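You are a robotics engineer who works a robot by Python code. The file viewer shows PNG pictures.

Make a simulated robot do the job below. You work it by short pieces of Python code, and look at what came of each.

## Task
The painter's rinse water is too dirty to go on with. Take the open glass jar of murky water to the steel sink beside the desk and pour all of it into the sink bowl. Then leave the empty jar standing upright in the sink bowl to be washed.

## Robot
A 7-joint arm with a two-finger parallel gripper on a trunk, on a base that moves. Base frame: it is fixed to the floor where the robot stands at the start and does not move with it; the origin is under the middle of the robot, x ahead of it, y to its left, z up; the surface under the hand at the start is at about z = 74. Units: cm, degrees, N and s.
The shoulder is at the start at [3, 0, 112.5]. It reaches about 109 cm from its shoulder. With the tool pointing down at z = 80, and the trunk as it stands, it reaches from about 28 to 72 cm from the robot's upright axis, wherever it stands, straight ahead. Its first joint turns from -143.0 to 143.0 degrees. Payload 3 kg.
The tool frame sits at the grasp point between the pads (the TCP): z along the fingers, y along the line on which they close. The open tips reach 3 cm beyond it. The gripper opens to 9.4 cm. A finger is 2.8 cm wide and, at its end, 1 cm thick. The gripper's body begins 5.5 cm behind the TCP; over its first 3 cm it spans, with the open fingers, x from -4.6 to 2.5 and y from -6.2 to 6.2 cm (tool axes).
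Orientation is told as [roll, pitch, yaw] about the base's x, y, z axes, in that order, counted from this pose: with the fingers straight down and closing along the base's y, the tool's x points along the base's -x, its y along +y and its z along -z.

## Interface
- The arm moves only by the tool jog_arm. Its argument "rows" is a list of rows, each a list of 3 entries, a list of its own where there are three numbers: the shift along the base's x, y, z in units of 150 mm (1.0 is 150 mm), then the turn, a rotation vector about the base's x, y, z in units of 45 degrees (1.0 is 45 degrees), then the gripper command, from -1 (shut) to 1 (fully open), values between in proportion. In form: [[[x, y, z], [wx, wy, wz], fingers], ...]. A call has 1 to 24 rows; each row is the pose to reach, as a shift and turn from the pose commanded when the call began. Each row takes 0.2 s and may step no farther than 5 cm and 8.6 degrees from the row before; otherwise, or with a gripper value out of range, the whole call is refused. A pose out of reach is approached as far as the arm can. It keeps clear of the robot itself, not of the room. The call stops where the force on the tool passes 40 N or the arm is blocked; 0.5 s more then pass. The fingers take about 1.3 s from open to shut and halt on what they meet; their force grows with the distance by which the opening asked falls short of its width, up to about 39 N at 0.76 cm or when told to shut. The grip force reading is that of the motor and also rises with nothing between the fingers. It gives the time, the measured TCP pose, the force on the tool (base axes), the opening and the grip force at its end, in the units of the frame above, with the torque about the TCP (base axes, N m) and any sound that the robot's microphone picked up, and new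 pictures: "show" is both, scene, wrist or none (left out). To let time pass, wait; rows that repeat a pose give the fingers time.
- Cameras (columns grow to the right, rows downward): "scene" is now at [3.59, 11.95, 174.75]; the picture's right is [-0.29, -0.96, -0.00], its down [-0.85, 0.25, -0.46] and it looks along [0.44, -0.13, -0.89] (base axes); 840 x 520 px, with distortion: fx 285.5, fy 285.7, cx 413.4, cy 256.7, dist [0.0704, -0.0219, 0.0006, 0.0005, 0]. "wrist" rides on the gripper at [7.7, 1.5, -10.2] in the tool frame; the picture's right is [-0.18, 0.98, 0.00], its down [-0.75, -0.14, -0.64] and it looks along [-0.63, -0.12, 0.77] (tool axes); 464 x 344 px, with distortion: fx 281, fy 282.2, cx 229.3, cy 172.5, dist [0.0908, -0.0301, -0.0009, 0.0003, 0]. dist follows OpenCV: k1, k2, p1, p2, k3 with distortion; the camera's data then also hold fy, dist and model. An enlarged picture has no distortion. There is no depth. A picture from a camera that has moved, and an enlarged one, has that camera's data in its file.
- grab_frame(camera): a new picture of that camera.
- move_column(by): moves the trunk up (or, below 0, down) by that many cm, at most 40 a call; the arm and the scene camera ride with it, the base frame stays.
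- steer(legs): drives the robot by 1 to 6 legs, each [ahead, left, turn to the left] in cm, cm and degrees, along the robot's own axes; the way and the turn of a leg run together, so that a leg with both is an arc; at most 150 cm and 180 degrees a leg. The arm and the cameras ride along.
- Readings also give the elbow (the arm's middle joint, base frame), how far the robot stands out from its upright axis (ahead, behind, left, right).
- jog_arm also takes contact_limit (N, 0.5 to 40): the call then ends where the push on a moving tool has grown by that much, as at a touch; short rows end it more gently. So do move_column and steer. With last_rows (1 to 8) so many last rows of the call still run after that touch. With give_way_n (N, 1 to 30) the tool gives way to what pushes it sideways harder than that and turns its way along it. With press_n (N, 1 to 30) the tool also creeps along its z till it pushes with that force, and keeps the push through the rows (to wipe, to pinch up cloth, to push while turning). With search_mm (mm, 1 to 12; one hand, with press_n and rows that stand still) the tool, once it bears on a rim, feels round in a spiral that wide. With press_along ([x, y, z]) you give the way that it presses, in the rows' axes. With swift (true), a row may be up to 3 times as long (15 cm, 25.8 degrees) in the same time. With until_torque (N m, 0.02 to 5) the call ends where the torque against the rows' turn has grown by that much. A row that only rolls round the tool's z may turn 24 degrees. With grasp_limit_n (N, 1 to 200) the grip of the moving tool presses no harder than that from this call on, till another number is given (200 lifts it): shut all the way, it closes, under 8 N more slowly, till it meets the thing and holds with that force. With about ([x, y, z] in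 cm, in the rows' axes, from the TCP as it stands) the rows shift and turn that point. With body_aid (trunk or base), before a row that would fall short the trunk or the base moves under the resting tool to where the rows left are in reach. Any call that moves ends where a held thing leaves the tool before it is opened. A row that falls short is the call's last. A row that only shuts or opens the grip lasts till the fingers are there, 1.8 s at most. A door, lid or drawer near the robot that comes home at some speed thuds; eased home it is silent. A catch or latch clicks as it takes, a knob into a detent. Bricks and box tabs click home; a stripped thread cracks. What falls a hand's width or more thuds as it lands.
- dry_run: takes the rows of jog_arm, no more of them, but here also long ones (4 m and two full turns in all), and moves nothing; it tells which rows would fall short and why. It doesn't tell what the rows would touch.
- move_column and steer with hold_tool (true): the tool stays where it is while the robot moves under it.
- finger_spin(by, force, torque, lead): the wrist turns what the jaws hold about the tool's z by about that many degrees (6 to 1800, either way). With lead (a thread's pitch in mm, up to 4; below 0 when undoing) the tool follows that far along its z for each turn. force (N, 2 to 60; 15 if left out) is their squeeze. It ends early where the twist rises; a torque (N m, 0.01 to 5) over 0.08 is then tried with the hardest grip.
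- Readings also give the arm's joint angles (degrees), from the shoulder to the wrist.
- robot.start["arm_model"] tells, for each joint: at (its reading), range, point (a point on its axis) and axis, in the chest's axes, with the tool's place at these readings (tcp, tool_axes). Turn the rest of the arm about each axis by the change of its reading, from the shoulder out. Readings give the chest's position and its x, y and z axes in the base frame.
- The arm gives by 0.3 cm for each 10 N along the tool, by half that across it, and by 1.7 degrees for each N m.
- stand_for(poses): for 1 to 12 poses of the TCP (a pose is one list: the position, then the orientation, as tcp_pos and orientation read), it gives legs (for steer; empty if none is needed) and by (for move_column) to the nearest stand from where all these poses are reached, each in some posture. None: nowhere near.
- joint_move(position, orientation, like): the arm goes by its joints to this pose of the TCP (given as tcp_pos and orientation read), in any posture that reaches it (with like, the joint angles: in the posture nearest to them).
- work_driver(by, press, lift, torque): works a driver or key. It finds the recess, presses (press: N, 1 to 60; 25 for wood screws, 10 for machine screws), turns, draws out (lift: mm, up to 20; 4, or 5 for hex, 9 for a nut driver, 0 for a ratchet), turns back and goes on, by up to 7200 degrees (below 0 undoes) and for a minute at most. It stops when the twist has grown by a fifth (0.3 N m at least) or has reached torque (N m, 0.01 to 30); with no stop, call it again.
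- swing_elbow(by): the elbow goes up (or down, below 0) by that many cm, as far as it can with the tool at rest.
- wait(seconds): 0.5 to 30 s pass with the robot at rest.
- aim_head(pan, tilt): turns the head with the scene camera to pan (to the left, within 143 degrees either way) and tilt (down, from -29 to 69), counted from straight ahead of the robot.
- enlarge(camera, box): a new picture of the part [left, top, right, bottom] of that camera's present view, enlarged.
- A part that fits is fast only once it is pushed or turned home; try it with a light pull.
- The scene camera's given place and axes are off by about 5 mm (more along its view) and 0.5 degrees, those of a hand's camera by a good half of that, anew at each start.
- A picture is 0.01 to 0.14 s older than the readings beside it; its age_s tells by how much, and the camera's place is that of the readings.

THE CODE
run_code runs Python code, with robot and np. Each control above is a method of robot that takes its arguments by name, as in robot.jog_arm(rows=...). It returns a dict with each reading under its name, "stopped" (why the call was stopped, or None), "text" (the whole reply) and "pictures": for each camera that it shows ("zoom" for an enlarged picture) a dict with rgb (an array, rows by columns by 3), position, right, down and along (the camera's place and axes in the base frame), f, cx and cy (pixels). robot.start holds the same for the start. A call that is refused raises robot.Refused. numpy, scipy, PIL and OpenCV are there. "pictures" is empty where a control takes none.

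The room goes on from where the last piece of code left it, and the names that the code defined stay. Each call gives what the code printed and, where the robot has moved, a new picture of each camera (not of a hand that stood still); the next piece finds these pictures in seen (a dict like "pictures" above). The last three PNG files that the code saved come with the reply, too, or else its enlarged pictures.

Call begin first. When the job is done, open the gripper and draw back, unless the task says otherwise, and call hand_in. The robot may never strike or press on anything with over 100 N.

Request:
begin()

```text
The code runs in /workdir/runs/start0.
t: 0.0
tcp_pos: [44.43, -26.78, 118.58]
orientation: [0.1, 0.0, 0.0]
force: [-0.1, 0.2, -0.7]
wrist_torque: [0.0, -0.02, 0.0]
finger_gap: 9.4
grip_force: 0.1
joint angles: [30.0, 9.4, 3.1, 23.6, -6.5, 19.2, -29.5]
elbow: [28.93, -18.08, 157.04]
trunk travel left (down, up): [-21.7, 17.3]
robot x, y, heading: [0.09, 0.3, -0.1]
stands out: [51.1, 26.5, 23.5, 33.1]
chest position: [0.27, -0.18, 120.93]
chest axes: [[1.0, 0.0, -0.0019], [0.0, 1.0, 0.0011], [0.0019, -0.0011, 1.0]]
head pan, tilt: [-16.6, 62.6]
at 0 s; pictures: scene, wrist
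```

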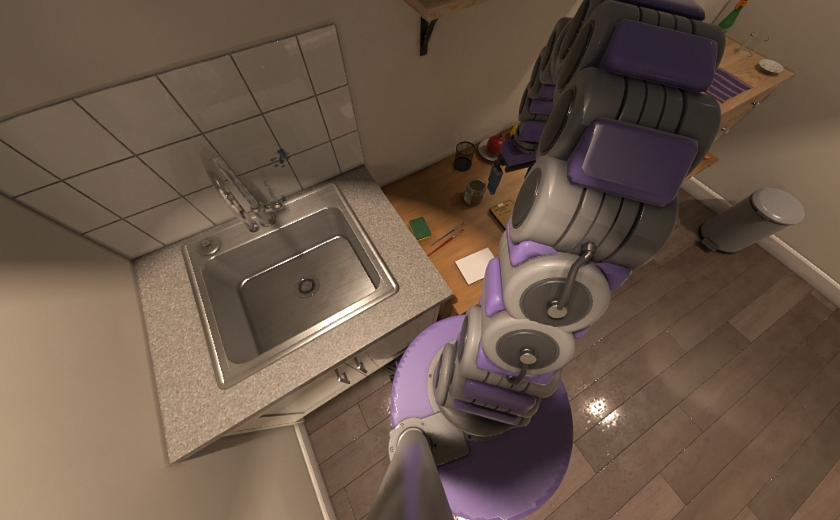

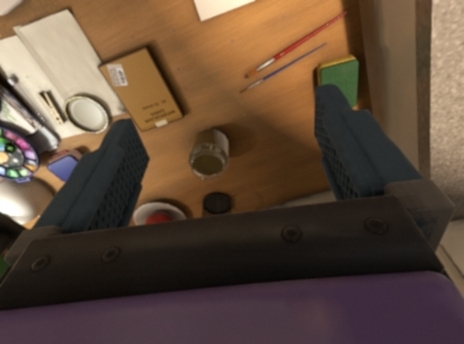

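```python
print(robot.start.keys())
print(robot.start['arm_model'])
for k,v in robot.start['pictures'].items():
    print(k,{a:b for a,b in v.items() if a!='rgb'})
r=robot.enlarge(camera='scene',box=[380,110,560,290])
r2=robot.enlarge(camera='wrist',box=[130,90,290,240])
r3=robot.enlarge(camera='scene',box=[160,130,420,400])
print(r['text'])
```

```text
dict_keys(['stopped', 'text', 't', 'tcp_pos', 'orientation', 'force', 'wrist_torque', 'finger_gap', 'grip_force', 'joint angles', 'elbow', 'trunk travel left (down, up)', 'robot x, y, heading', 'stands out', 'chest position', 'chest axes', 'head pan, tilt', 'pictures', 'arm_model'])
{'at': [30.03, 9.36, 3.13, 23.58, -6.52, 19.19, -29.49], 'range': [[-141.0, 141.0], [-24.0, 37.0], [-36.0, 36.0], [-17.0, 37.0], [-164.0, 164.0], [-39.0, 39.0], [-172.0, 172.0]], 'point': [[2.79, 0.12, -8.41], [5.6, -1.5, 13.28], [10.94, -5.02, 25.32], [28.73, -17.82, 36.2], [33.75, -20.66, 32.56], [43.9, -26.39, 17.55], [43.92, -26.4, 11.55]], 'axis': [[0.0019, -0.0011, -1.0], [1.5016, 2.5972, 0.0], [1.5295, -0.8843, -0.9373], [2.1673, 3.3398, 0.3858], [0.7363, -0.4162, -0.5335], [1.477, 2.6112, 0.0013], [0.003, -0.0012, -1.0]], 'slides': [False, False, False, False, False, False, False], 'tcp': [43.96, -26.42, -1.95], 'tool_axes': [[-1.0, 0.0, -0.003], [0.0, 1.0, -0.0012], [0.003, -0.0012, -1.0]]}
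scene {'position': array([  3.59,  11.95, 174.75]), 'right': array([-2.853e-01, -9.584e-01, -5.000e-04]), 'down': array([-0.8518,  0.2538, -0.4583]), 'along': array([ 0.4394, -0.1303, -0.8888]), 'f': 285.5, 'cx': 413.4, 'cy': 256.7, 'fy': 285.7, 'dist': array([ 0.0704, -0.0219,  0.0006,  0.0005,  0.    ]), 'model': 'radial', 'age_s': 0.136}
wrist {'position': array([ 36.72, -25.27, 128.83]), 'right': array([ 1.830e-01,  9.831e-01, -6.000e-04]), 'down': array([ 0.7546, -0.1401,  0.6411]), 'along': array([ 0.6302, -0.1178, -0.7675]), 'f': 281.0, 'cx': 229.3, 'cy': 172.5, 'fy': 282.2, 'dist': array([ 0.0908, -0.0301, -0.0009,  0.0003,  0.    ]), 'model': 'radial', 'age_s': 0.12}
2.93 times; it has an f, cx and cy of its own
at 0 s; pictures: 002_zoom.png, 003_zoom.png, 004_zoom.png
```

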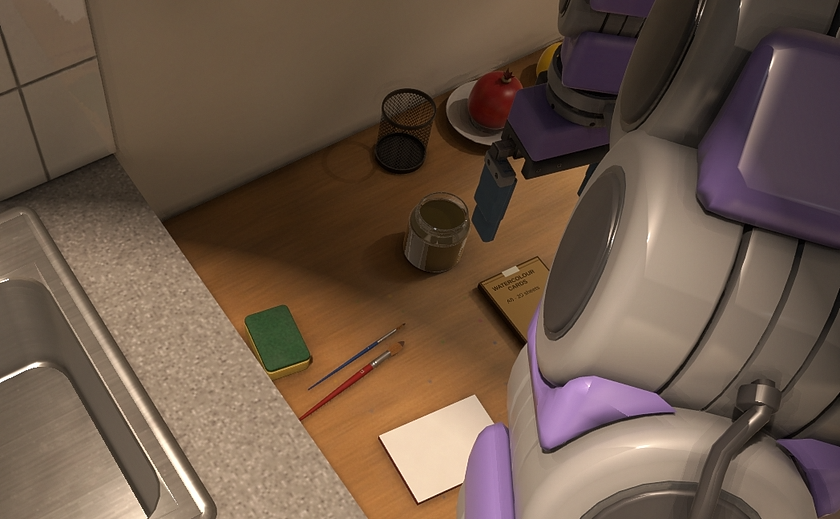

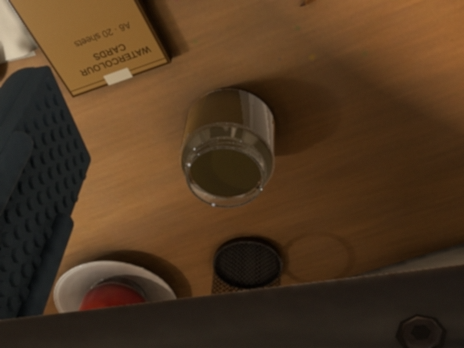

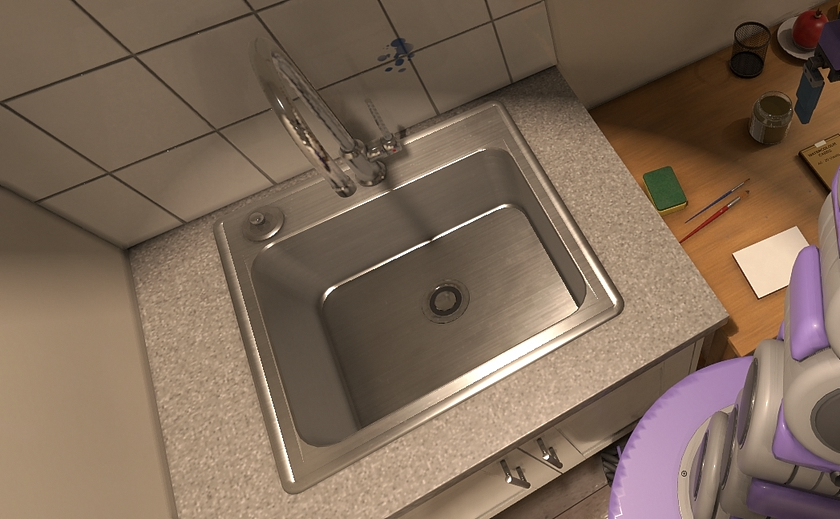

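```python
import cv2
from PIL import Image, ImageDraw
from scipy.spatial.transform import Rotation as Rot
np.set_printoptions(precision=2,suppress=True)
def Kd(p):
    K=np.array([[p['f'],0,p['cx']],[0,p.get('fy',p['f']),p['cy']],[0,0,1.]])
    d=np.array(p.get('dist',np.zeros(5)),float)
    return K,d
def ray(p,u,v):
    K,d=Kd(p)
    x,y=cv2.undistortPointsIter(np.array([[[u,v]]],float),K,d,None,None,(3,100,1e-9))[0,0]
    r=np.array(p['right'])*x+np.array(p['down'])*y+np.array(p['along'])
    return np.array(p['position'],float),r/np.linalg.norm(r)
def onz(p,u,v,z):
    o,r=ray(p,u,v); return o+r*(z-o[2])/r[2]
def tri(*obs):
    A=np.zeros((3,3));b=np.zeros(3);L=[]
    for p,u,v in obs:
        o,r=ray(p,u,v);M=np.eye(3)-np.outer(r,r);A+=M;b+=M@o;L.append((o,M))
    X=np.linalg.solve(A,b)
    return X,[round(float(np.linalg.norm(M@(X-o))),2) for o,M in L]
def proj(p,X):
    X=np.atleast_2d(np.array(X,float))-np.array(p['position'])
    C=np.stack([X@np.array(p['right']),X@np.array(p['down']),X@np.array(p['along'])],1)
    K,d=Kd(p)
    return cv2.projectPoints(C,np.zeros(3),np.zeros(3),K,d)[0][:,0]
zs=r['pictures']['zoom']; zw=r2['pictures']['zoom']; zk=r3['pictures']['zoom']
S0=robot.start['pictures']['scene'];W0=robot.start['pictures']['wrist']
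print('jar mouth',tri((zs,442,214),(zw,226,174)))
print('card corner',tri((zs,479,283),(zw,170,62)))
print('sponge',tri((zs,278,338),(W0,337,80)))
print('brush tip',tri((zs,404,343),(W0,245,76)))
print('blue brush',tri((zs,309,388),(W0,326,44)))
print('paper',tri((zs,475,395),(W0,200,21)))
print('mesh bottom',tri((zs,400,153),(zw,247,262)))
for z in (86,88,90,92):
    print(z,[onz(zk,*q,z) for q in [(557,66),(729,318),(126,250),(500,100),(625,310),(290,495),(213,222)]])
a=robot.enlarge(camera='scene',box=[440,165,510,220])
```

```text
jar mouth (array([ 74.32, -37.02,  80.54]), [0.67, 0.67])
card corner (array([ 63.83, -39.57,  76.77]), [0.68, 0.68])
sponge (array([62.42, -8.99, 76.83]), [1.21, 1.21])
brush tip (array([ 58.1 , -25.92,  75.63]), [0.57, 0.57])
blue brush (array([ 55.5 , -11.02,  74.88]), [0.47, 0.47])
paper (array([ 47.32, -31.83,  76.61]), [0.46, 0.46])
mesh bottom (array([ 96.13, -40.26,  70.7 ]), [0.64, 0.64])
86 [array([94.47,  6.13, 86.  ]), array([30.43, -9.51, 86.  ]), array([73.1 , 89.05, 86.  ]), array([88.56, 19.42, 86.  ]), array([36.77,  6.82, 86.  ]), array([23.16, 61.05, 86.  ]), array([74.76, 74.54, 86.  ])]
88 [array([92.42,  6.27, 88.  ]), array([29.82, -9.02, 88.  ]), array([71.54, 87.32, 88.  ]), array([86.64, 19.25, 88.  ]), array([36.03,  6.94, 88.  ]), array([22.72, 59.94, 88.  ]), array([73.15, 73.13, 88.  ])]
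90 [array([90.38,  6.4 , 90.  ]), array([29.22, -8.54, 90.  ]), array([69.97, 85.58, 90.  ]), array([84.73, 19.08, 90.  ]), array([35.28,  7.05, 90.  ]), array([22.28, 58.83, 90.  ]), array([71.55, 71.72, 90.  ])]
92 [array([88.33,  6.53, 92.  ]), array([28.61, -8.06, 92.  ]), array([68.4 , 83.84, 92.  ]), array([82.81, 18.91, 92.  ]), array([34.53,  7.17, 92.  ]), array([21.83, 57.73, 92.  ]), array([69.95, 70.3 , 92.  ])]
at 0 s; pictures: 005_zoom.png
```

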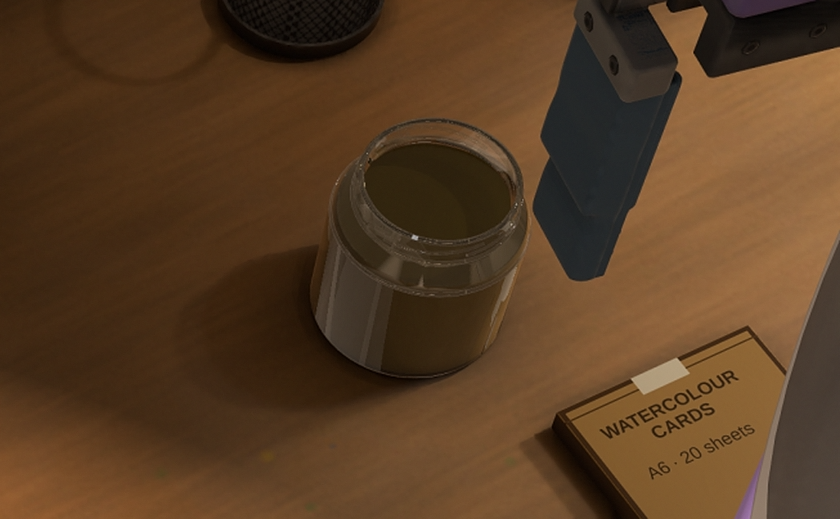

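```python
def save(p,name,scale=1):
    im=Image.fromarray(np.asarray(p['rgb']).astype('uint8'))
    if scale!=1: im=im.resize((int(im.width*scale),int(im.height*scale)),Image.LANCZOS)
    im.save(name)
P={}
for n,(pan,tilt) in {'a':(10,30),'b':(-90,45),'c':(100,50)}.items():
    q=robot.aim_head(pan=pan,tilt=tilt); P[n]=q['pictures']['scene']; save(P[n],n+'.png')
q=robot.aim_head(pan=20,tilt=55); P['d']=q['pictures']['scene']
print(q['text'])
```

```text
t: 8.7
tcp_pos: [44.44, -26.78, 118.59]
orientation: [0.1, 0.1, 0.0]
force: [-0.5, 0.8, 0.3]
wrist_torque: [0.02, 0.0, -0.03]
finger_gap: 9.4
grip_force: 0.0
joint angles: [30.0, 9.4, 3.2, 23.5, -6.5, 19.2, -29.5]
elbow: [29.14, -18.02, 156.87]
trunk travel left (down, up): [-21.7, 17.3]
robot x, y, heading: [0.09, 0.3, -0.1]
stands out: [51.1, 26.5, 24.7, 33.1]
chest position: [0.27, -0.18, 120.93]
chest axes: [[1.0, 0.0, -0.0019], [0.0, 1.0, 0.0011], [0.0019, -0.0011, 1.0]]
head pan, tilt: [19.9, 54.9]
at 9 s; pictures: scene, wrist, a.png, b.png, c.png
```

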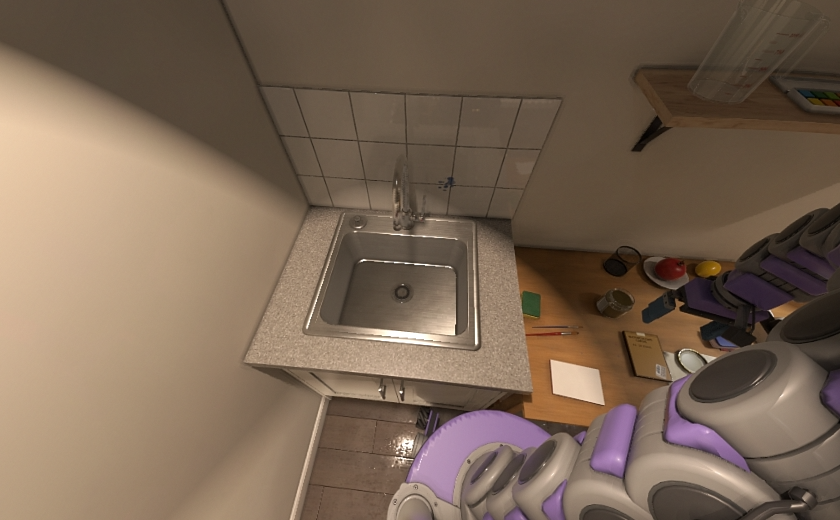

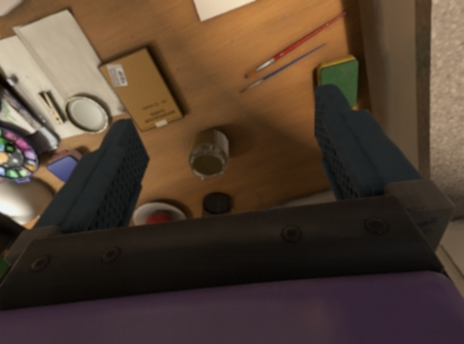

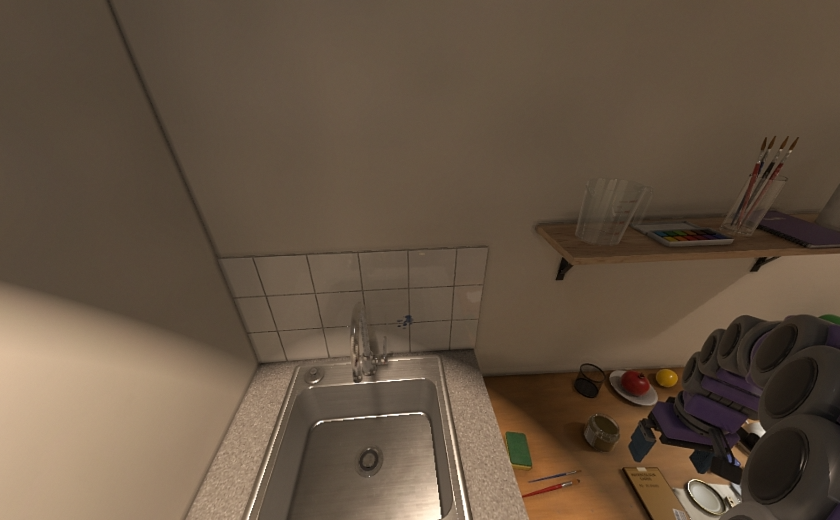

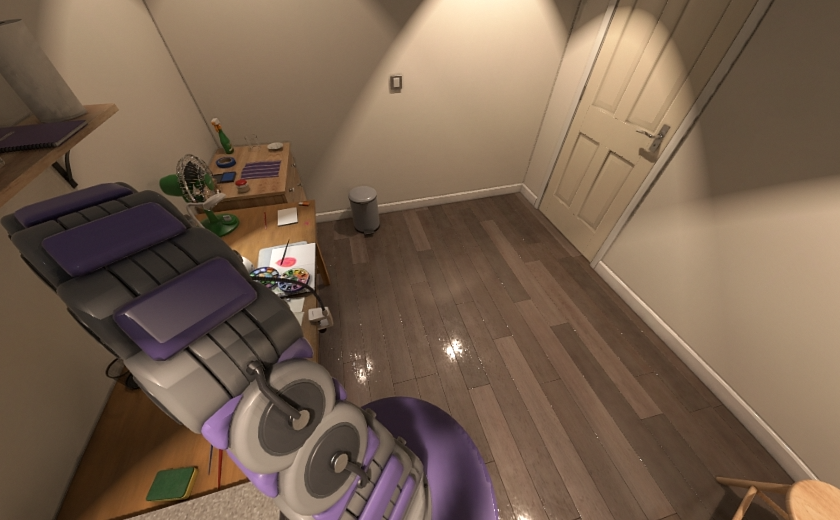

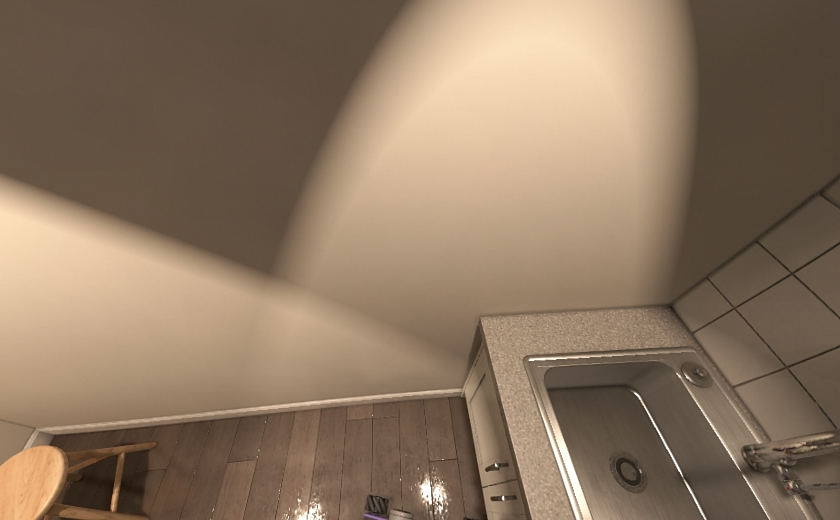

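```python
AM=robot.start['arm_model']
q0=np.array(AM['at']);RNG=np.array(AM['range']);PT=np.array(AM['point']);AX=np.array(AM['axis'])
T0=np.array(AM['tcp']);R0=np.array(AM['tool_axes']).T
RD=np.diag([-1.,1,-1])
def ori2R(o): return Rot.from_euler('xyz',o,degrees=True).as_matrix()@RD
def R2ori(R): return Rot.from_matrix(R@RD.T).as_euler('xyz',degrees=True)
def fk(q):
    R=np.eye(3);t=np.zeros(3);pts=[]
    for i in range(7):
        pts.append(R@PT[i]+t)
        Ri=Rot.from_rotvec(AX[i]*np.radians(q[i]-q0[i])).as_matrix()
        ti=PT[i]-Ri@PT[i]
        t=R@ti+t;R=R@Ri
    return R@T0+t,R@R0,np.array(pts)
print(fk(np.zeros(7)))
Z={}
Z['sink1']=robot.enlarge(camera='scene',box=[290,150,500,360])['pictures']['zoom']
Z['jar1']=robot.enlarge(camera='scene',box=[580,275,650,330])['pictures']['zoom']
st=robot.move_column(by=12)
print(st['text'])
```

```text
(array([26.52, -0.16, 91.09]), array([[ 1.,  0., -0.],
       [-0.,  1.,  0.],
       [ 0., -0.,  1.]]), array([[ 2.79,  0.12, -8.41],
       [ 6.04,  0.15, 13.28],
       [ 6.01, -0.21, 26.91],
       [20.13, -0.19, 46.89],
       [20.12, -0.19, 53.71],
       [26.56, -0.17, 71.59],
       [26.55, -0.16, 77.59]]))
t: 10.7
tcp_pos: [44.41, -26.72, 130.65]
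orientation: [0.1, 0.1, 0.0]
force: [-0.3, 0.1, -0.6]
wrist_torque: [-0.02, 0.03, 0.03]
finger_gap: 9.4
grip_force: 0.0
joint angles: [29.8, 9.3, 3.4, 23.5, -7.0, 19.4, -29.3]
elbow: [28.94, -18.13, 168.73]
trunk travel left (down, up): [-33.7, 5.3]
robot x, y, heading: [0.09, 0.3, -0.1]
stands out: [51.1, 26.5, 24.7, 33.1]
chest position: [0.22, -0.09, 132.7]
chest axes: [[1.0, 0.0, -0.0018], [0.0, 1.0, 0.0011], [0.0018, -0.0011, 1.0]]
head pan, tilt: [19.9, 54.9]
at 11 s; pictures: scene, wrist, 011_zoom.png, 012_zoom.png
```

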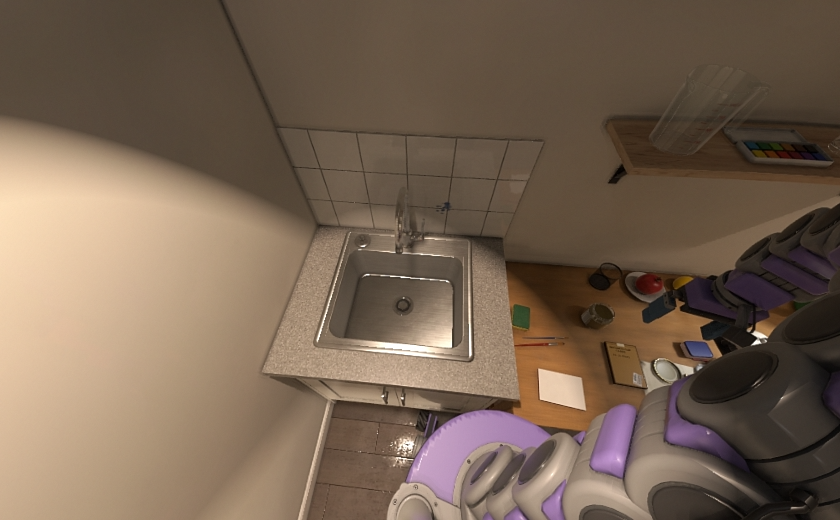

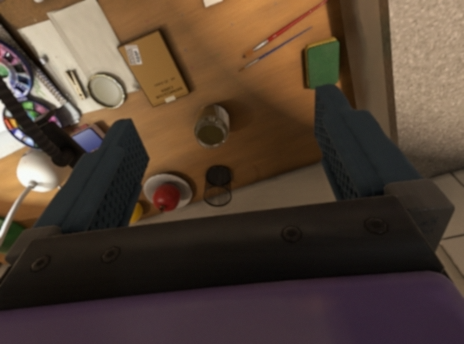

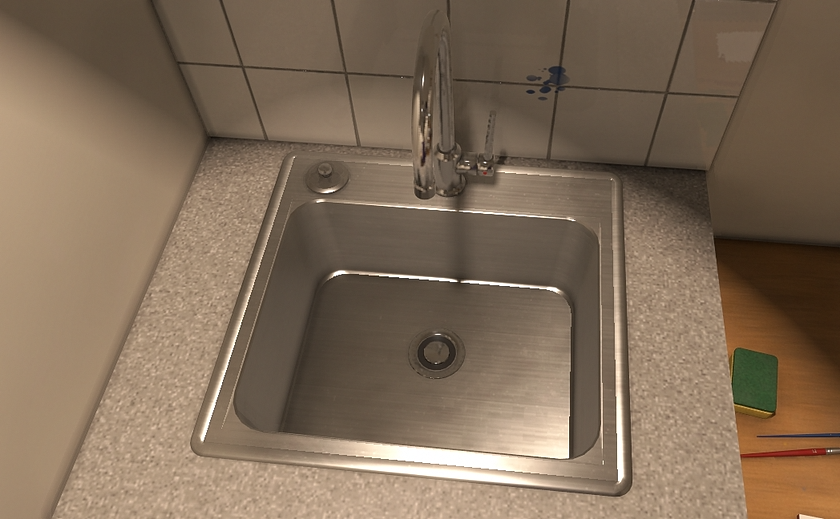

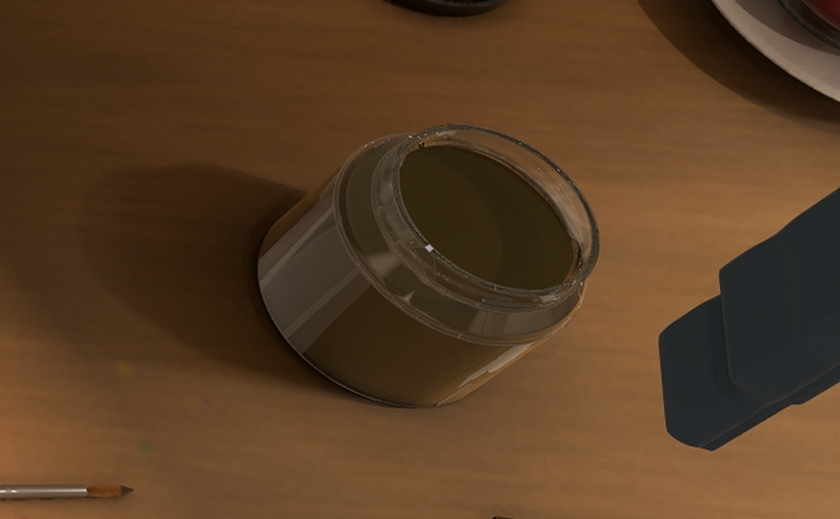

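```python
S2=seen['scene'];W2=seen['wrist']
Z['jarw2']=robot.enlarge(camera='wrist',box=[172,95,252,155])['pictures']['zoom']
def pose(s=None):
    s=s or st
    return np.array(s['tcp_pos'],float),ori2R(s['orientation'])
def mkrows(poses,g,p0,Ra):
    return [[list(map(float,(np.array(p)-p0)/15)),list(map(float,Rot.from_matrix(R@Ra.T).as_rotvec(degrees=True)/45)),float(g)] for p,R in poses]
def interp(p0,Ra,p1,Rb,n,smooth=True):
    rv=Rot.from_matrix(Rb@Ra.T).as_rotvec()
    out=[]
    for i in range(1,n+1):
        s=i/n
        if smooth: s=0.5-0.5*np.cos(np.pi*s)
        out.append((p0+(np.array(p1)-p0)*s,Rot.from_rotvec(rv*s).as_matrix()@Ra))
    return out
def brief(s):
    print('t',s['t'],'pos',s['tcp_pos'],'ori',s['orientation'],'F',s['force'],'T',s['wrist_torque'],'gap',s['finger_gap'],s['grip_force'],'q',s['joint angles'],'stopped',s['stopped'],s.get('sound',''))
def go(p1,Rb=None,g=1,step=3.0,astep=5.0,n=None,dry=False,**kw):
    global st
    p0,Ra=pose()
    if Rb is None: Rb=Ra
    d=np.linalg.norm(np.array(p1)-p0);a=np.degrees(Rot.from_matrix(Rb@Ra.T).magnitude())
    if n is None: n=int(min(24,max(2,np.ceil(max(d/step,a/astep)*1.57))))
    rows=mkrows(interp(p0,Ra,np.array(p1,float),Rb,n),g,p0,Ra)
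    if dry:
        print(robot.dry_run(rows=rows)['text']);return
    st=robot.jog_arm(rows=rows,**kw);brief(st);return st
go([38,15,131],ori2R([0,0,14]),dry=True)
go([38,15,131],ori2R([0,0,14]))
print(st['text'])
```

```text
every row is in reach
t 16.3 pos [37.68, 15.1, 131.26] ori [-0.3, -0.2, 13.8] F [-0.8, 0.5, -0.3] T [0.0, 0.01, 0.03] gap 9.4 0.1 q [-20.8, 3.5, -6.1, 30.6, 16.0, 15.9, -1.5] stopped None 
t: 16.3
tcp_pos: [37.68, 15.1, 131.26]
orientation: [-0.3, -0.2, 13.8]
force: [-0.8, 0.5, -0.3]
wrist_torque: [0.0, 0.01, 0.03]
finger_gap: 9.4
grip_force: 0.1
joint angles: [-20.8, 3.5, -6.1, 30.6, 16.0, 15.9, -1.5]
elbow: [22.65, 11.58, 171.73]
joints allow a turn about the tool's z of: [100.0, -220.0]
trunk travel left (down, up): [-33.7, 5.3]
robot x, y, heading: [0.09, 0.3, -0.1]
stands out: [43.6, 26.5, 25.2, 23.5]
chest position: [0.21, 0.12, 132.6]
chest axes: [[1.0, 0.0, -0.0014], [0.0, 1.0, -0.0016], [0.0014, 0.0016, 1.0]]
head pan, tilt: [19.9, 54.9]
at 16 s; pictures: scene, wrist, 015_zoom.png
```

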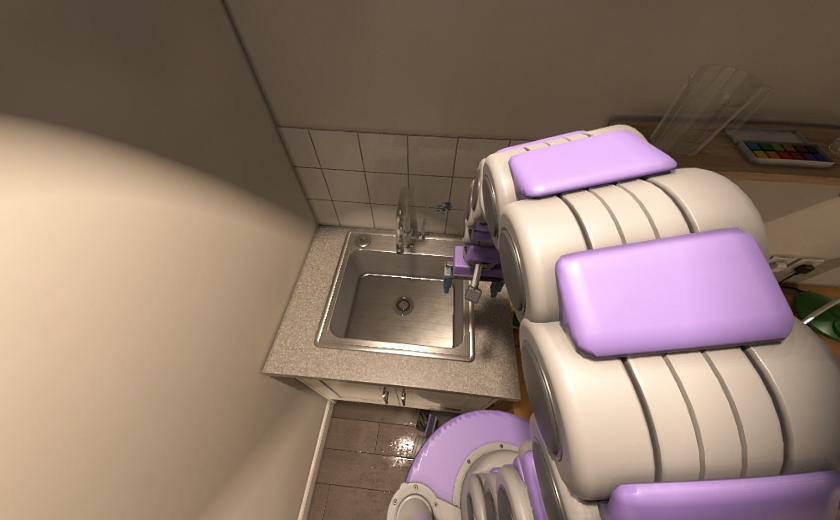

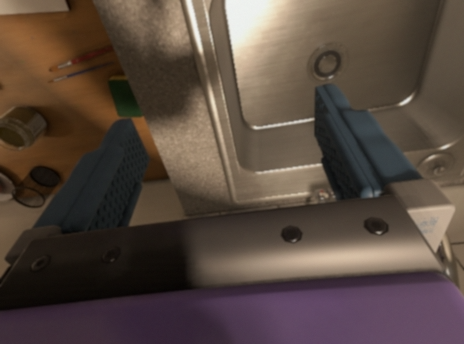

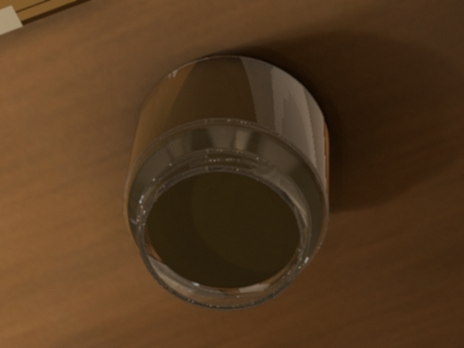

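```python
S3=seen['scene'];W3=seen['wrist']
Z['jarw3']=robot.enlarge(camera='wrist',box=[0,98,80,158])['pictures']['zoom']
Z['sinkw3']=robot.enlarge(camera='wrist',box=[170,0,464,220])['pictures']['zoom']
Z['sinks3']=robot.enlarge(camera='scene',box=[300,180,500,370])['pictures']['zoom']
```

```text
at 16 s; pictures: 019_zoom.png, 020_zoom.png, 021_zoom.png
```

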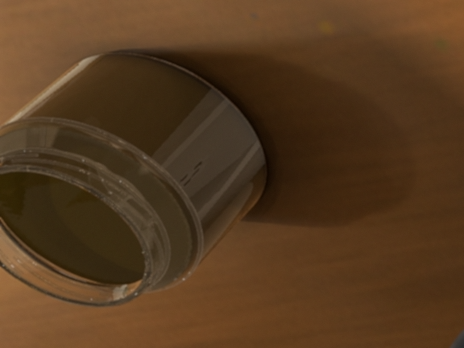

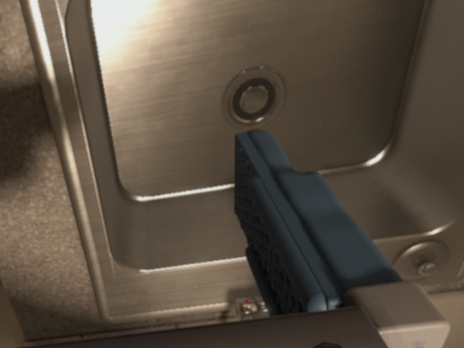

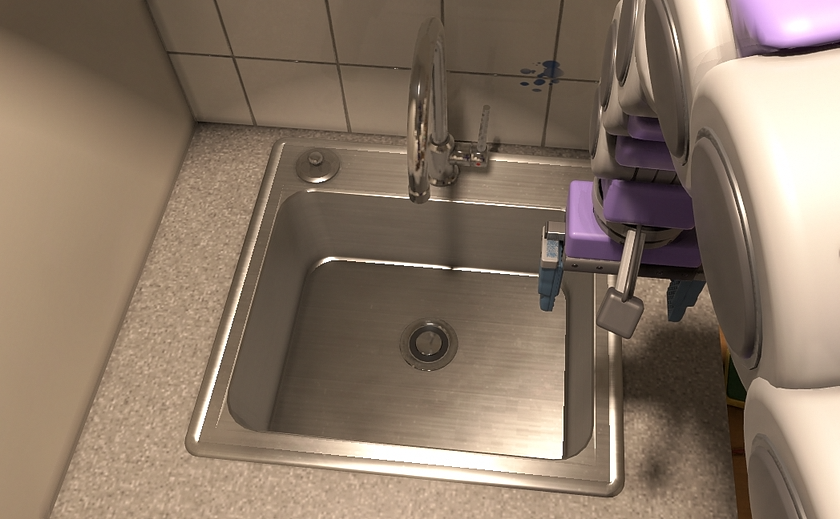

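```python
go([36,30,131],ori2R([0,-20,24]))
W4=robot.grab_frame(camera='wrist')['pictures']['wrist'];save(W4,'w4.png',2)
```

```text
t 18.3 pos [36.17, 30.14, 131.0] ori [-0.1, -19.9, 24.3] F [0.6, 1.4, -0.3] T [0.0, 0.02, 0.0] gap 9.4 0.0 q [-43.5, 3.6, -8.8, 32.1, 22.8, 7.8, 5.7] stopped None
at 18 s; pictures: scene, wrist, w4.png
```

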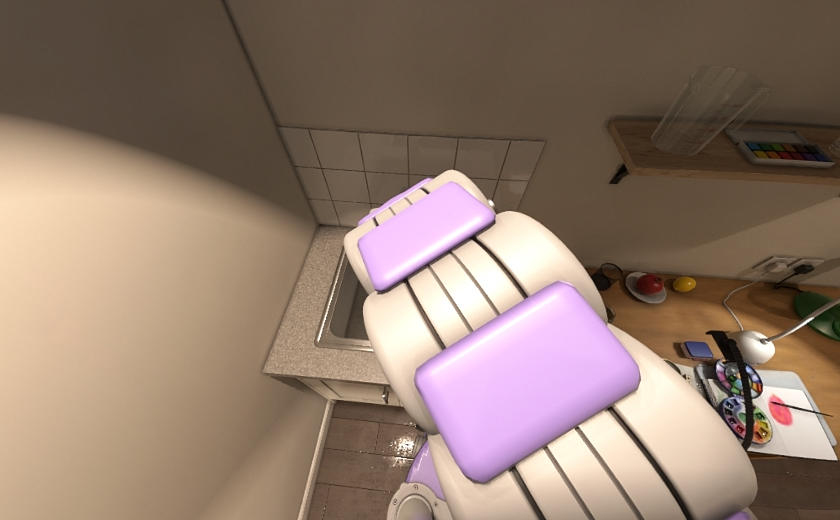

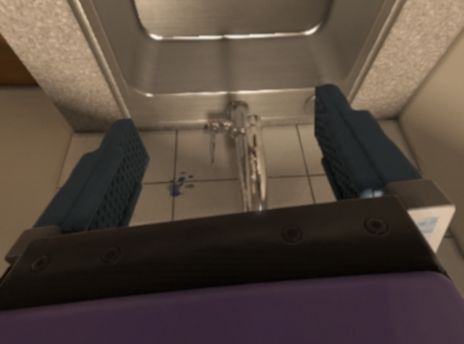

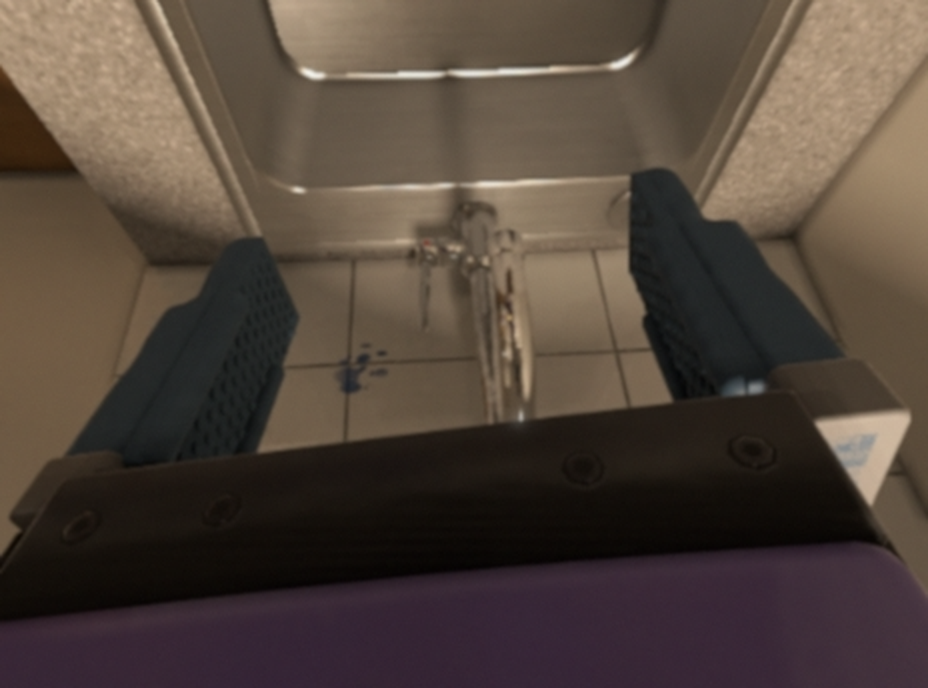

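```python
S4=seen['scene']
print('drain',tri((zk,445,301),(Z['sink1'],436,352),(Z['sinks3'],428,343),(Z['sinkw3'],254,98)))
print('plug top',tri((zk,256,218),(Z['sink1'],324,169),(Z['sinks3'],315,157),(Z['sinkw3'],428,270)))
print('ctr back right',tri((zk,557,66),(Z['sink1'],707,170),(W4,73.5,132.5)))
print('ctr back left',tri((zk,126,250),(Z['sink1'],208,137),(Z['sinks3'],196,122),(W4,397.5,119)))
print('spout',tri((zk,345,189),(Z['sink1'],424,192),(Z['sinks3'],419,197),(W4,254,118)))
print('tile x',tri((Z['sink1'],561,87),(Z['sinks3'],551,77),(W4,174,182)))
print('shelf corner',tri((P['a'],573,259),(P['d'],665,119),(S2,627,166)))
print('shelf back corner',tri((P['a'],537,225),(P['d'],636,70),(S2,608,121)))
print('tap top',tri((zk,262,42),(Z['sink1'],436,12),(Z['sinks3'],432,20)))
# jar
Z['jar0']=a['pictures']['zoom']
print('mouth',tri((Z['jar0'],441,183),(Z['jar1'],494,213),(Z['jarw2'],224,236),(Z['jarw3'],72,234)))
```

```text
drain (array([52.76, 38.85, 74.66]), [0.12, 0.34, 0.37, 0.59])
plug top (array([69.19, 63.7 , 91.54]), [0.13, 0.15, 0.13, 0.12])
ctr back right (array([89.61,  6.39, 90.98]), [0.18, 0.52, 0.41])
ctr back left (array([68.91, 84.53, 91.81]), [0.42, 0.19, 0.19, 0.13])
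spout (array([ 55.91,  40.37, 109.63]), [0.3, 0.17, 0.23, 0.24])
tile x (array([ 84.69,  30.89, 105.51]), [0.17, 0.46, 0.3])
shelf corner (array([ 75.3 , -11.98, 142.41]), [0.89, 0.32, 0.64])
shelf back corner (array([ 90.13,  -6.3 , 144.63]), [0.46, 0.44, 0.05])
tap top (array([ 72.13,  44.46, 122.82]), [0.31, 0.41, 0.1])
mouth (array([ 73.06, -36.3 ,  82.44]), [0.74, 0.83, 0.67, 0.95])
at 18 s; pictures: none, as the robot has not moved
```

```python
TH=np.radians(14.5)
RR=Rot.from_euler('z',TH).as_matrix()
def room(X): return np.array(X)@RR
def base(X): return np.array(X,float)@RR.T
def chest(s=None):
    s=s or st
    return np.array(s['chest position'],float),np.array(s['chest axes'],float).T
def fkb(q,s=None):
    c,C=chest(s);p,R,pts=fk(q);return c+C@p,C@R,pts@C.T+c
p,R,pts=fkb(st['joint angles']);print(p,R2ori(R),st['tcp_pos'],st['orientation']);print(pts,st['elbow'])
k=Z['sink1']
print('rim', [room(onz(k,*u,91.3)) for u in [(300,203),(440,209),(590,222),(600,330),(598,440),(575,458),(420,447),(258,432),(235,405),(262,305)]])
print('floor', [room(onz(k,*u,74.6)) for u in [(335,274),(450,282),(562,290),(572,320),(570,450),(286,425),(312,300)]])
print('counter front',[room(onz(S2,*u,91)) for u in [(262,373),(520,399)]],[room(onz(P['d'],*u,91)) for u in [(244,362),(532,392)]])
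print('desk',[room(onz(P['d'],*u,74)) for u in [(523,417),(585,425),(520,247),(640,256)]])
print('cards',[room(onz(W2,*u,75.5)) for u in [(118,47),(159,30),(189,93),(153,106)]])
print('mesh',room(onz(zs,400,153,74.3)),'plate',room(onz(W2,167,190,75.5)),'lid',room(onz(W2,105,90,75)),'sponge',room(onz(W2,322,63,77)))
# jar fit
from scipy.optimize import least_squares
obs={'jar0':{'rim':[(441,119),(480,129),(512,159),(524,195),(505,233),(460,246),(415,238),(375,211),(358,175),(372,143),(400,125)],'sh':[(330,215),(350,258),(395,288),(440,296),(485,286),(515,262)],'bot':[(312,305),(330,345),(370,370),(410,378),(450,371)]},
'jar1':{'rim':[(450,124),(500,134),(555,168),(590,212),(598,255),(575,290),(530,298),(480,283),(429,247),(397,205),(392,170),(412,138)],'sh':[(333,200),(350,250),(400,305),(460,337),(510,344)],'bot':[(259,275),(275,325),(320,375),(370,400),(420,407)]},
'jarw2':{'rim':[(135,230),(150,272),(185,299),(228,308),(275,293),(305,258),(312,220),(295,188),(260,168),(225,161),(175,172),(146,197)],'sh':[(130,180),(160,138),(225,119),(290,143),(322,190)],'bot':[(150,92),(185,64),(232,55),(285,72),(320,112)]}}
for kk,o in obs.items():
    def res(x,full=False):
        cx,cy,zr,rr,zs_,rb=x;out=[]
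        for nm,z,rad in (('rim',zr,rr),('sh',zs_,rb),('bot',74.2,rb-0.05)):
            for u in o[nm]:
                X=onz(Z[kk],*u,z);out.append(np.hypot(X[0]-cx,X[1]-cy)-rad)
        return out
    f=least_squares(res,[73,-36,83,3,81,3.8]);print(kk,f.x,np.std(f.fun))
```

```text
[ 32.87  28.71 134.53] [ -0.26 -19.86  24.42] [36.17, 30.14, 131.0] [-0.1, -19.9, 24.3]
[[  2.84   0.43 124.26]
 [  5.21   2.78 145.93]
 [  7.3    4.31 159.32]
 [ 15.82  20.77 175.29]
 [ 19.97  22.92 170.32]
 [ 26.8   26.05 152.87]
 [ 28.67  26.87 147.22]] [15.53, 19.86, 170.42]
rim [array([76.06, 46.75, 91.3 ]), array([76.88, 25.19, 91.3 ]), array([76.46,  2.41, 91.3 ]), array([57.86,  1.17, 91.3 ]), array([42.23,  1.63, 91.3 ]), array([39.68,  4.44, 91.3 ]), array([39.29, 23.34, 91.3 ]), array([39.32, 43.6 , 91.3 ]), array([42.56, 47.44, 91.3 ]), array([57.48, 47.85, 91.3 ])]
floor [array([74.5 , 43.54, 74.6 ]), array([74.7 , 23.74, 74.6 ]), array([74.85,  4.76, 74.6 ]), array([69.13,  3.03, 74.6 ]), array([47.03,  3.13, 74.6 ]), array([46.93, 45.43, 74.6 ]), array([68.96, 46.33, 74.6 ])]
counter front [array([26.58, 64.51, 91.  ]), array([ 26.56, -15.52,  91.  ])] [array([26.79, 64.62, 91.  ]), array([ 26.38, -15.19,  91.  ])]
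desk [array([ 22.69, -17.39,  74.  ]), array([ 22.7 , -35.33,  74.  ]), array([ 88.66, -24.65,  74.  ]), array([ 88.36, -73.13,  74.  ])]
cards [array([ 36.4 , -63.52,  75.5 ]), array([ 37.25, -53.56,  75.5 ]), array([ 51.63, -54.86,  75.5 ]), array([ 50.83, -64.77,  75.5 ])]
mesh [ 81.01 -61.08  74.3 ] plate [ 76.65 -77.56  75.5 ] lid [ 42.87 -72.99  75.  ] sponge [ 57.73 -24.37  77.  ]
jar0 [ 74.01 -36.53  82.54   3.6   80.14   4.39] 0.07761333374201045
jar1 [ 74.2  -36.51  82.54   3.58  80.22   4.44] 0.05973389903089658
jarw2 [ 72.34 -36.46  82.36   3.67  80.22   4.3 ] 0.06517701515585181
at 18 s; pictures: none, as the robot has not moved
```

```python
def Ry(a): c,s=np.cos(a),np.sin(a);return np.array([[c,0,s],[0,1,0],[-s,0,c]])
def Rx(a): c,s=np.cos(a),np.sin(a);return np.array([[1,0,0],[0,c,-s],[0,s,c]])
def Rz(a): c,s=np.cos(a),np.sin(a);return np.array([[c,-s,0],[s,c,0],[0,0,1]])
print([ (np.round(x,2)) for x in AX])
# signs from the model at zero
def axes0():
    R=np.eye(3);out=[]
    for i in range(7):
        out.append(R@AX[i]);R=R@Rot.from_rotvec(AX[i]*np.radians(0-q0[i])).as_matrix()
    return np.array(out)
A0=axes0();print(A0)
sg=[np.sign(A0[0][2]),np.sign(A0[1][1]),np.sign(A0[2][0]),np.sign(A0[3][1]),np.sign(A0[4][2]),np.sign(A0[5][1]),np.sign(A0[6][2])];print(sg)
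def fk2(q,m):
    h2,L2,d3,L3,d4,L4,d6,L6,dt,ox=m
    q=np.radians(q)*sg
    p=np.array([2.79,0.12,h2]);R=Rz(q[0]);p=p+R[:,0]*ox;J=[];
    for i in range(3):
        J.append(p);R=R@Ry(q[1]);p=p+R[:,2]*(L2 if i<2 else d3)
    for i in range(2):
        J.append(p);R=R@Rx(q[2]);p=p+R[:,2]*(L3 if i<1 else d4)
    for i in range(4):
        J.append(p);R=R@Ry(q[3]);p=p+R[:,2]*(L4 if i<3 else d6)
    R=R@Rz(q[4])
    for i in range(3):
        J.append(p);R=R@Ry(q[5]);p=p+R[:,2]*(L6 if i<2 else dt)
    R=R@Rz(q[6])
    return p,R,np.array(J)
DATA=[([-20.8,3.5,-6.1,30.6,16.0,15.9,-1.5],[37.68,15.1,131.26],[0.21,0.12,132.6]),(st['joint angles'],st['tcp_pos'],st['chest position'])]
def res(m):
    p,R,J=fk2(q0,m);o=list(p-T0)
    for idx,i in (([0,1,2],1),([3,4],2),([5,6,7,8],3),([9,10,11],5)):
        d=J[idx].mean(0)-PT[i];u=AX[i]/np.linalg.norm(AX[i]);o+=list(d-u*(d@u))
    for q,t,c in DATA: o+=list(fk2(q,m)[0]+c-t)
    o+=list(0.02*(np.array(m)-m0))
    return o
m0=np.array([3,10,8,8,10,8,12,6,14,0.]);f=least_squares(res,m0);M=f.x;print(M,f.fun)
print(fk2(q0,M)[1],R0)
```

```text
[array([ 0., -0., -1.]), array([1.5, 2.6, 0. ]), array([ 1.53, -0.88, -0.94]), array([2.17, 3.34, 0.39]), array([ 0.74, -0.42, -0.53]), array([1.48, 2.61, 0.  ]), array([ 0., -0., -1.])]
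[[ 0. -0. -1.]
 [ 0.  3. -0.]
 [ 2. -0.  0.]
 [ 0.  4. -0.]
 [-0.  0.  1.]
 [ 0.  3. -0.]
 [-0.  0.  1.]]
[np.float64(-1.0), np.float64(1.0), np.float64(1.0), np.float64(1.0), np.float64(1.0), np.float64(1.0), np.float64(1.0)]
[ 85.34 -74.11  76.03  18.03  14.25  -3.37  25.07   3.3   19.38  19.87] [ 1.4   0.1  -1.44  0.58 -0.33 -0.08 -0.28  0.02 -0.47 -0.74  0.55 -0.58
 -0.17  0.09  1.37  1.03 -0.58  0.36 -0.47 -1.3   0.81  1.65 -1.68  1.36
  0.2   0.08 -0.23  0.26 -0.05  0.11  0.4 ]
[[-1. -0.  0.]
 [-0.  1. -0.]
 [-0. -0. -1.]] [[-1.  0.  0.]
 [ 0.  1. -0.]
 [-0. -0. -1.]]
at 18 s; pictures: none, as the robot has not moved
```

```python
def res(m):
    p,R,J=fk2(q0,m);o=list(p-T0)
    for idx,i in ((2,1),(4,2),(8,3),(11,5)):
        d=J[idx]-PT[i];u=AX[i]/np.linalg.norm(AX[i]);o+=list(d-u*(d@u))
    for q,t,c in DATA: o+=list(fk2(q,m)[0]+c-t)
    o+=list(0.01*(np.array(m)-m0))
    return o
m0=np.array([0,6.7,7,6.7,7,6.7,12,6,19.5,0.]);f=least_squares(res,m0);M=f.x;print(M,f.fun)
print(fk2(q0,M)[2])
```

```text
[ 2.05  5.81  7.84  5.79  6.92  6.78 13.06  6.75 19.62  0.43] [ 0.01  0.06 -0.1  -0.    0.    0.01  0.03  0.05  0.   -0.    0.    0.01
  0.02 -0.01  0.01  0.1   0.01  0.04 -0.1  -0.01  0.03  0.02 -0.01  0.01
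 -0.01 -0.    0.    0.01  0.01  0.    0.  ]
[[  3.16  -0.09   2.05]
 [  3.98  -0.57   7.78]
 [  5.59  -1.5   13.29]
 [  8.79  -3.35  20.21]
 [ 10.99  -4.99  25.31]
 [ 13.42  -7.26  31.39]
 [ 17.67 -10.5   35.56]
 [ 23.08 -14.21  37.26]
 [ 28.76 -17.77  36.21]
 [ 38.36 -23.2   29.22]
 [ 42.01 -25.26  23.93]
 [ 43.95 -26.35  17.56]]
at 18 s; pictures: none, as the robot has not moved
```

```python
def toolR(az,pitch,roll=0):
    # az in room frame, pitch down positive, roll about tool z; roll 0 = camera below. returns room-frame R
    return Rz(np.radians(az))@Ry(np.radians(pitch-90))@RD@Rz(np.radians(roll))
PHI=40
mT=np.array([-np.cos(np.radians(PHI)),0,-np.sin(np.radians(PHI))]) # jar axis in tool
fT=np.array([-np.sin(np.radians(PHI)),0,np.cos(np.radians(PHI))])  # forward in tool
lT=np.cross(mT,fT)
print(toolR(0,PHI)@mT,toolR(0,PHI)@fT,toolR(0,PHI)@lT)
def pourR(az,tau,beta):
    t,b=np.radians(tau),np.radians(beta)
    dT=np.cos(b)*fT+np.sin(b)*lT
    up=np.cos(t)*mT-np.sin(t)*dT   # world up in tool frame
    pitch=-np.degrees(np.arcsin(up[2]))
    roll=np.degrees(np.arctan2(up[1],-up[0]))
    R=toolR(az,pitch,roll)
    assert np.allclose(R@up,[0,0,1],atol=1e-6),(R@up)
    return R,pitch,roll,dT
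def beta_of(tau): return 45 if tau<=100 else 45-35*(tau-100)/50
def ik(p,R,c,qs,w=0.003):
    # p,R in chest axes aligned frame, c chest position
    def r(q):
        pp,RR_,J=fk2(q,M)
        return np.r_[pp+c-p,Rot.from_matrix(RR_@R.T).as_rotvec()*30,w*(q-qs)*[1,3,2,4,1,3,1],0.01*q[2]]
    f=least_squares(r,np.clip(qs,RNG[:,0]+1.1,RNG[:,1]-1.1),bounds=(RNG[:,0]+1,RNG[:,1]-1))
    return f.x,np.linalg.norm(f.fun[:6])
JAR=room([73.3,-36.5,77.8]);print(JAR)
for ba,bb,cz in [(0,0,121),(0,0,132),(-12,-5,121),(-20,-5,115),(-20,-15,115)]:
    c=base([ba,bb,cz]);print('--- base',ba,bb,cz)
    az=np.degrees(np.arctan2(JAR[1]-bb,JAR[0]-ba))
    q,e=ik(base(JAR),RR@toolR(az,PHI),c,np.array([30,15,0,20,0,-10,0.]));print('pick',round(az),q,round(e,2))
    az=np.degrees(np.arctan2(16-bb,56-ba));q=np.array([-30,15,0,20,0,-10,0.])
    for tau,z in [(0,100),(30,97),(60,95),(90,96),(110,99),(130,102),(145,104)]:
        R,pi,ro,_=pourR(az,tau,beta_of(tau));q,e=ik(base([56,16,z]),RR@R,c,q);print(tau,round(pi),round(ro),q,round(e,2))
    az=np.degrees(np.arctan2(35-bb,65-ba))
    q,e=ik(base([65,35,78.5]),RR@toolR(az,PHI),c,np.array([-30,15,0,20,0,-10,0.]));print('place',round(az),q,round(e,2)); print(room(fk2(q,M)[2][7:]+c))
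```

```text
[0. 0. 1.] [ 1.  0. -0.] [0. 1. 0.]
[ 61.83 -53.69  77.8 ]
--- base 0 0 121
pick -41 [27.72 36.    0.03  8.33 -4.96 -3.7   4.05] 1.94
0 40 0 [-32.59  16.87  -0.04  33.83   2.   -18.64   0.33] 0.0
30 56 -39 [-30.5   17.33  -4.35  30.4   -1.18  -9.27 -29.25] 0.0
60 52 -91 [-29.62  18.57  -7.14  30.78   0.61 -12.21 -77.89] 0.0
90 33 -123 [ -32.19   20.42   -5.39   33.75    6.86  -24.29 -114.29] 0.0
110 20 -142 [ -33.5    21.12   -3.73   35.19    7.95  -31.07 -134.89] 0.0
130 7 -162 [ -34.59   22.49   -3.29   35.81   10.67  -37.62 -153.71] 0.0
145 -6 -172 [ -35.24   25.93  -21.28   34.03   53.16  -38.   -137.78] 0.01
place 28 [-43.77  33.02  -0.73  15.24   3.99 -10.02  -2.08] 0.0
[[ 37.88  19.77 119.94]
 [ 41.23  21.79 114.4 ]
 [ 45.04  24.11 102.13]
 [ 47.97  25.78  96.28]
 [ 51.77  27.87  91.11]]
--- base 0 0 132
pick -41 [27.65 36.    0.03 10.85 -2.38 -6.28  1.44] 10.29
0 40 0 [-32.6   23.44  -0.01  31.01   1.84 -21.44   0.6 ] 0.0
30 56 -39 [-30.59  23.46  -2.67  27.88   2.4  -12.   -35.69] 0.0
60 52 -91 [-29.77  24.88  -3.88  27.79   3.69 -14.5  -87.03] 0.0
90 33 -123 [ -31.19   27.1    -2.95   29.82    5.16  -25.88 -119.52] 0.0
110 20 -142 [ -32.24   27.93   -2.1    30.93    5.47  -32.34 -138.73] 0.0
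130 7 -162 [ -30.95   29.38   -6.84   31.     15.38  -38.   -153.08] 0.01
145 -6 -172 [  -0.04   32.18  -35.     26.73   42.69  -38.   -164.03] 0.1
place 28 [-44.64  36.    -0.06  13.36   2.77  -9.69  -1.14] 5.58
[[ 36.9   19.31 125.89]
 [ 39.99  21.12 120.14]
 [ 43.58  23.21 107.76]
 [ 46.36  24.78 101.81]
 [ 49.99  26.77  96.49]]
--- base -12 -5 121
pick -33 [19.74 36.    0.01  6.51 -7.64 -1.39  7.07] 6.64
0 40 0 [-33.13  20.28  -0.19  25.12   2.42 -10.44  -0.77] 0.0
30 56 -39 [-28.08  21.58  -5.14  20.95  -8.15  -0.97 -23.69] 0.01
60 52 -91 [-26.02  22.4   -7.4   21.45   2.03  -3.68 -83.15] 0.01
90 33 -123 [ -30.15   22.87   -4.12   25.29    4.86  -15.65 -120.18] 0.0
110 20 -142 [ -31.95   22.99   -2.29   27.03    4.04  -22.24 -140.37] 0.0
130 7 -162 [ -32.57   23.83   -1.66   27.84    3.91  -28.58 -160.44] 0.0
145 -6 -172 [ -32.53   25.57   -1.72   27.38    4.36  -33.95 -171.  ] 0.0
place 27 [-43.44  36.    -0.02   6.6   13.05  -1.52 -12.04] 5.27
[[ 26.51  14.22 116.86]
 [ 31.2   16.82 112.7 ]
 [ 39.35  21.34 103.56]
 [ 43.7   23.69  98.97]
 [ 48.16  26.07  94.5 ]]
--- base -20 -5 115
pick -31 [16.91 36.    0.01  3.32  3.64  2.3  -4.03] 8.72
0 40 0 [-30.86  20.79  -0.39  19.68   5.17  -3.7   -3.77] 0.0
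30 56 -39 [-30.2   22.98  -0.77  14.64  -1.58   6.12 -35.81] 0.0
60 52 -91 [-29.82  23.37  -1.14  15.72  -3.97   3.09 -85.  ] 0.01
90 33 -123 [ -29.9    22.66   -1.41   20.63    3.4    -9.24 -123.46] 0.0
110 20 -142 [ -30.38   22.34   -1.12   22.71    2.76  -15.85 -142.08] 0.0
130 7 -162 [ -30.63   22.84   -0.97   23.82    2.59  -22.24 -161.71] 0.0
145 -6 -172 [ -27.36   24.35   -4.67   23.54    6.63  -27.64 -171.  ] 0.0
place 25 [-40.96  36.    -0.02   3.22  -6.53   2.5    7.27] 7.65
[[ 19.8   12.89 111.93]
 [ 25.18  15.57 108.79]
 [ 35.21  20.58 102.09]
 [ 40.27  23.06  98.38]
 [ 45.19  25.45  94.43]]
--- base -20 -15 115
pick -25 [11.33 36.    0.    4.14  4.44  1.55 -4.76] 4.66
0 40 0 [-38.08  22.58  -0.09  16.48  17.16  -1.28 -16.07] 0.01
30 56 -39 [-37.04  25.32  -0.78  10.61  -1.58   9.16 -35.87] 0.0
60 52 -91 [-34.38  25.55  -2.85  11.86  -3.04   6.06 -84.73] 0.0
90 33 -123 [ -37.52   24.27   -0.64   17.55    4.4    -6.74 -125.42] 0.0
110 20 -142 [ -37.74   23.77   -0.57   19.81    2.89  -13.42 -143.03] 0.0
130 7 -162 [ -37.89   24.17   -0.5    20.98    2.45  -19.8  -162.38] 0.0
145 -6 -172 [ -26.37   25.61  -11.17   20.33   12.    -24.71 -171.  ] 0.45
place 30 [-46.27  36.    -0.02   2.54  -5.19   2.99   5.94] 11.87
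[[ 18.02   6.29 112.16]
 [ 23.21   9.52 109.22]
 [ 32.99  15.59 103.06]
 [ 37.92  18.6   99.57]
 [ 42.69  21.49  95.79]]
at 18 s; pictures: none, as the robot has not moved
```

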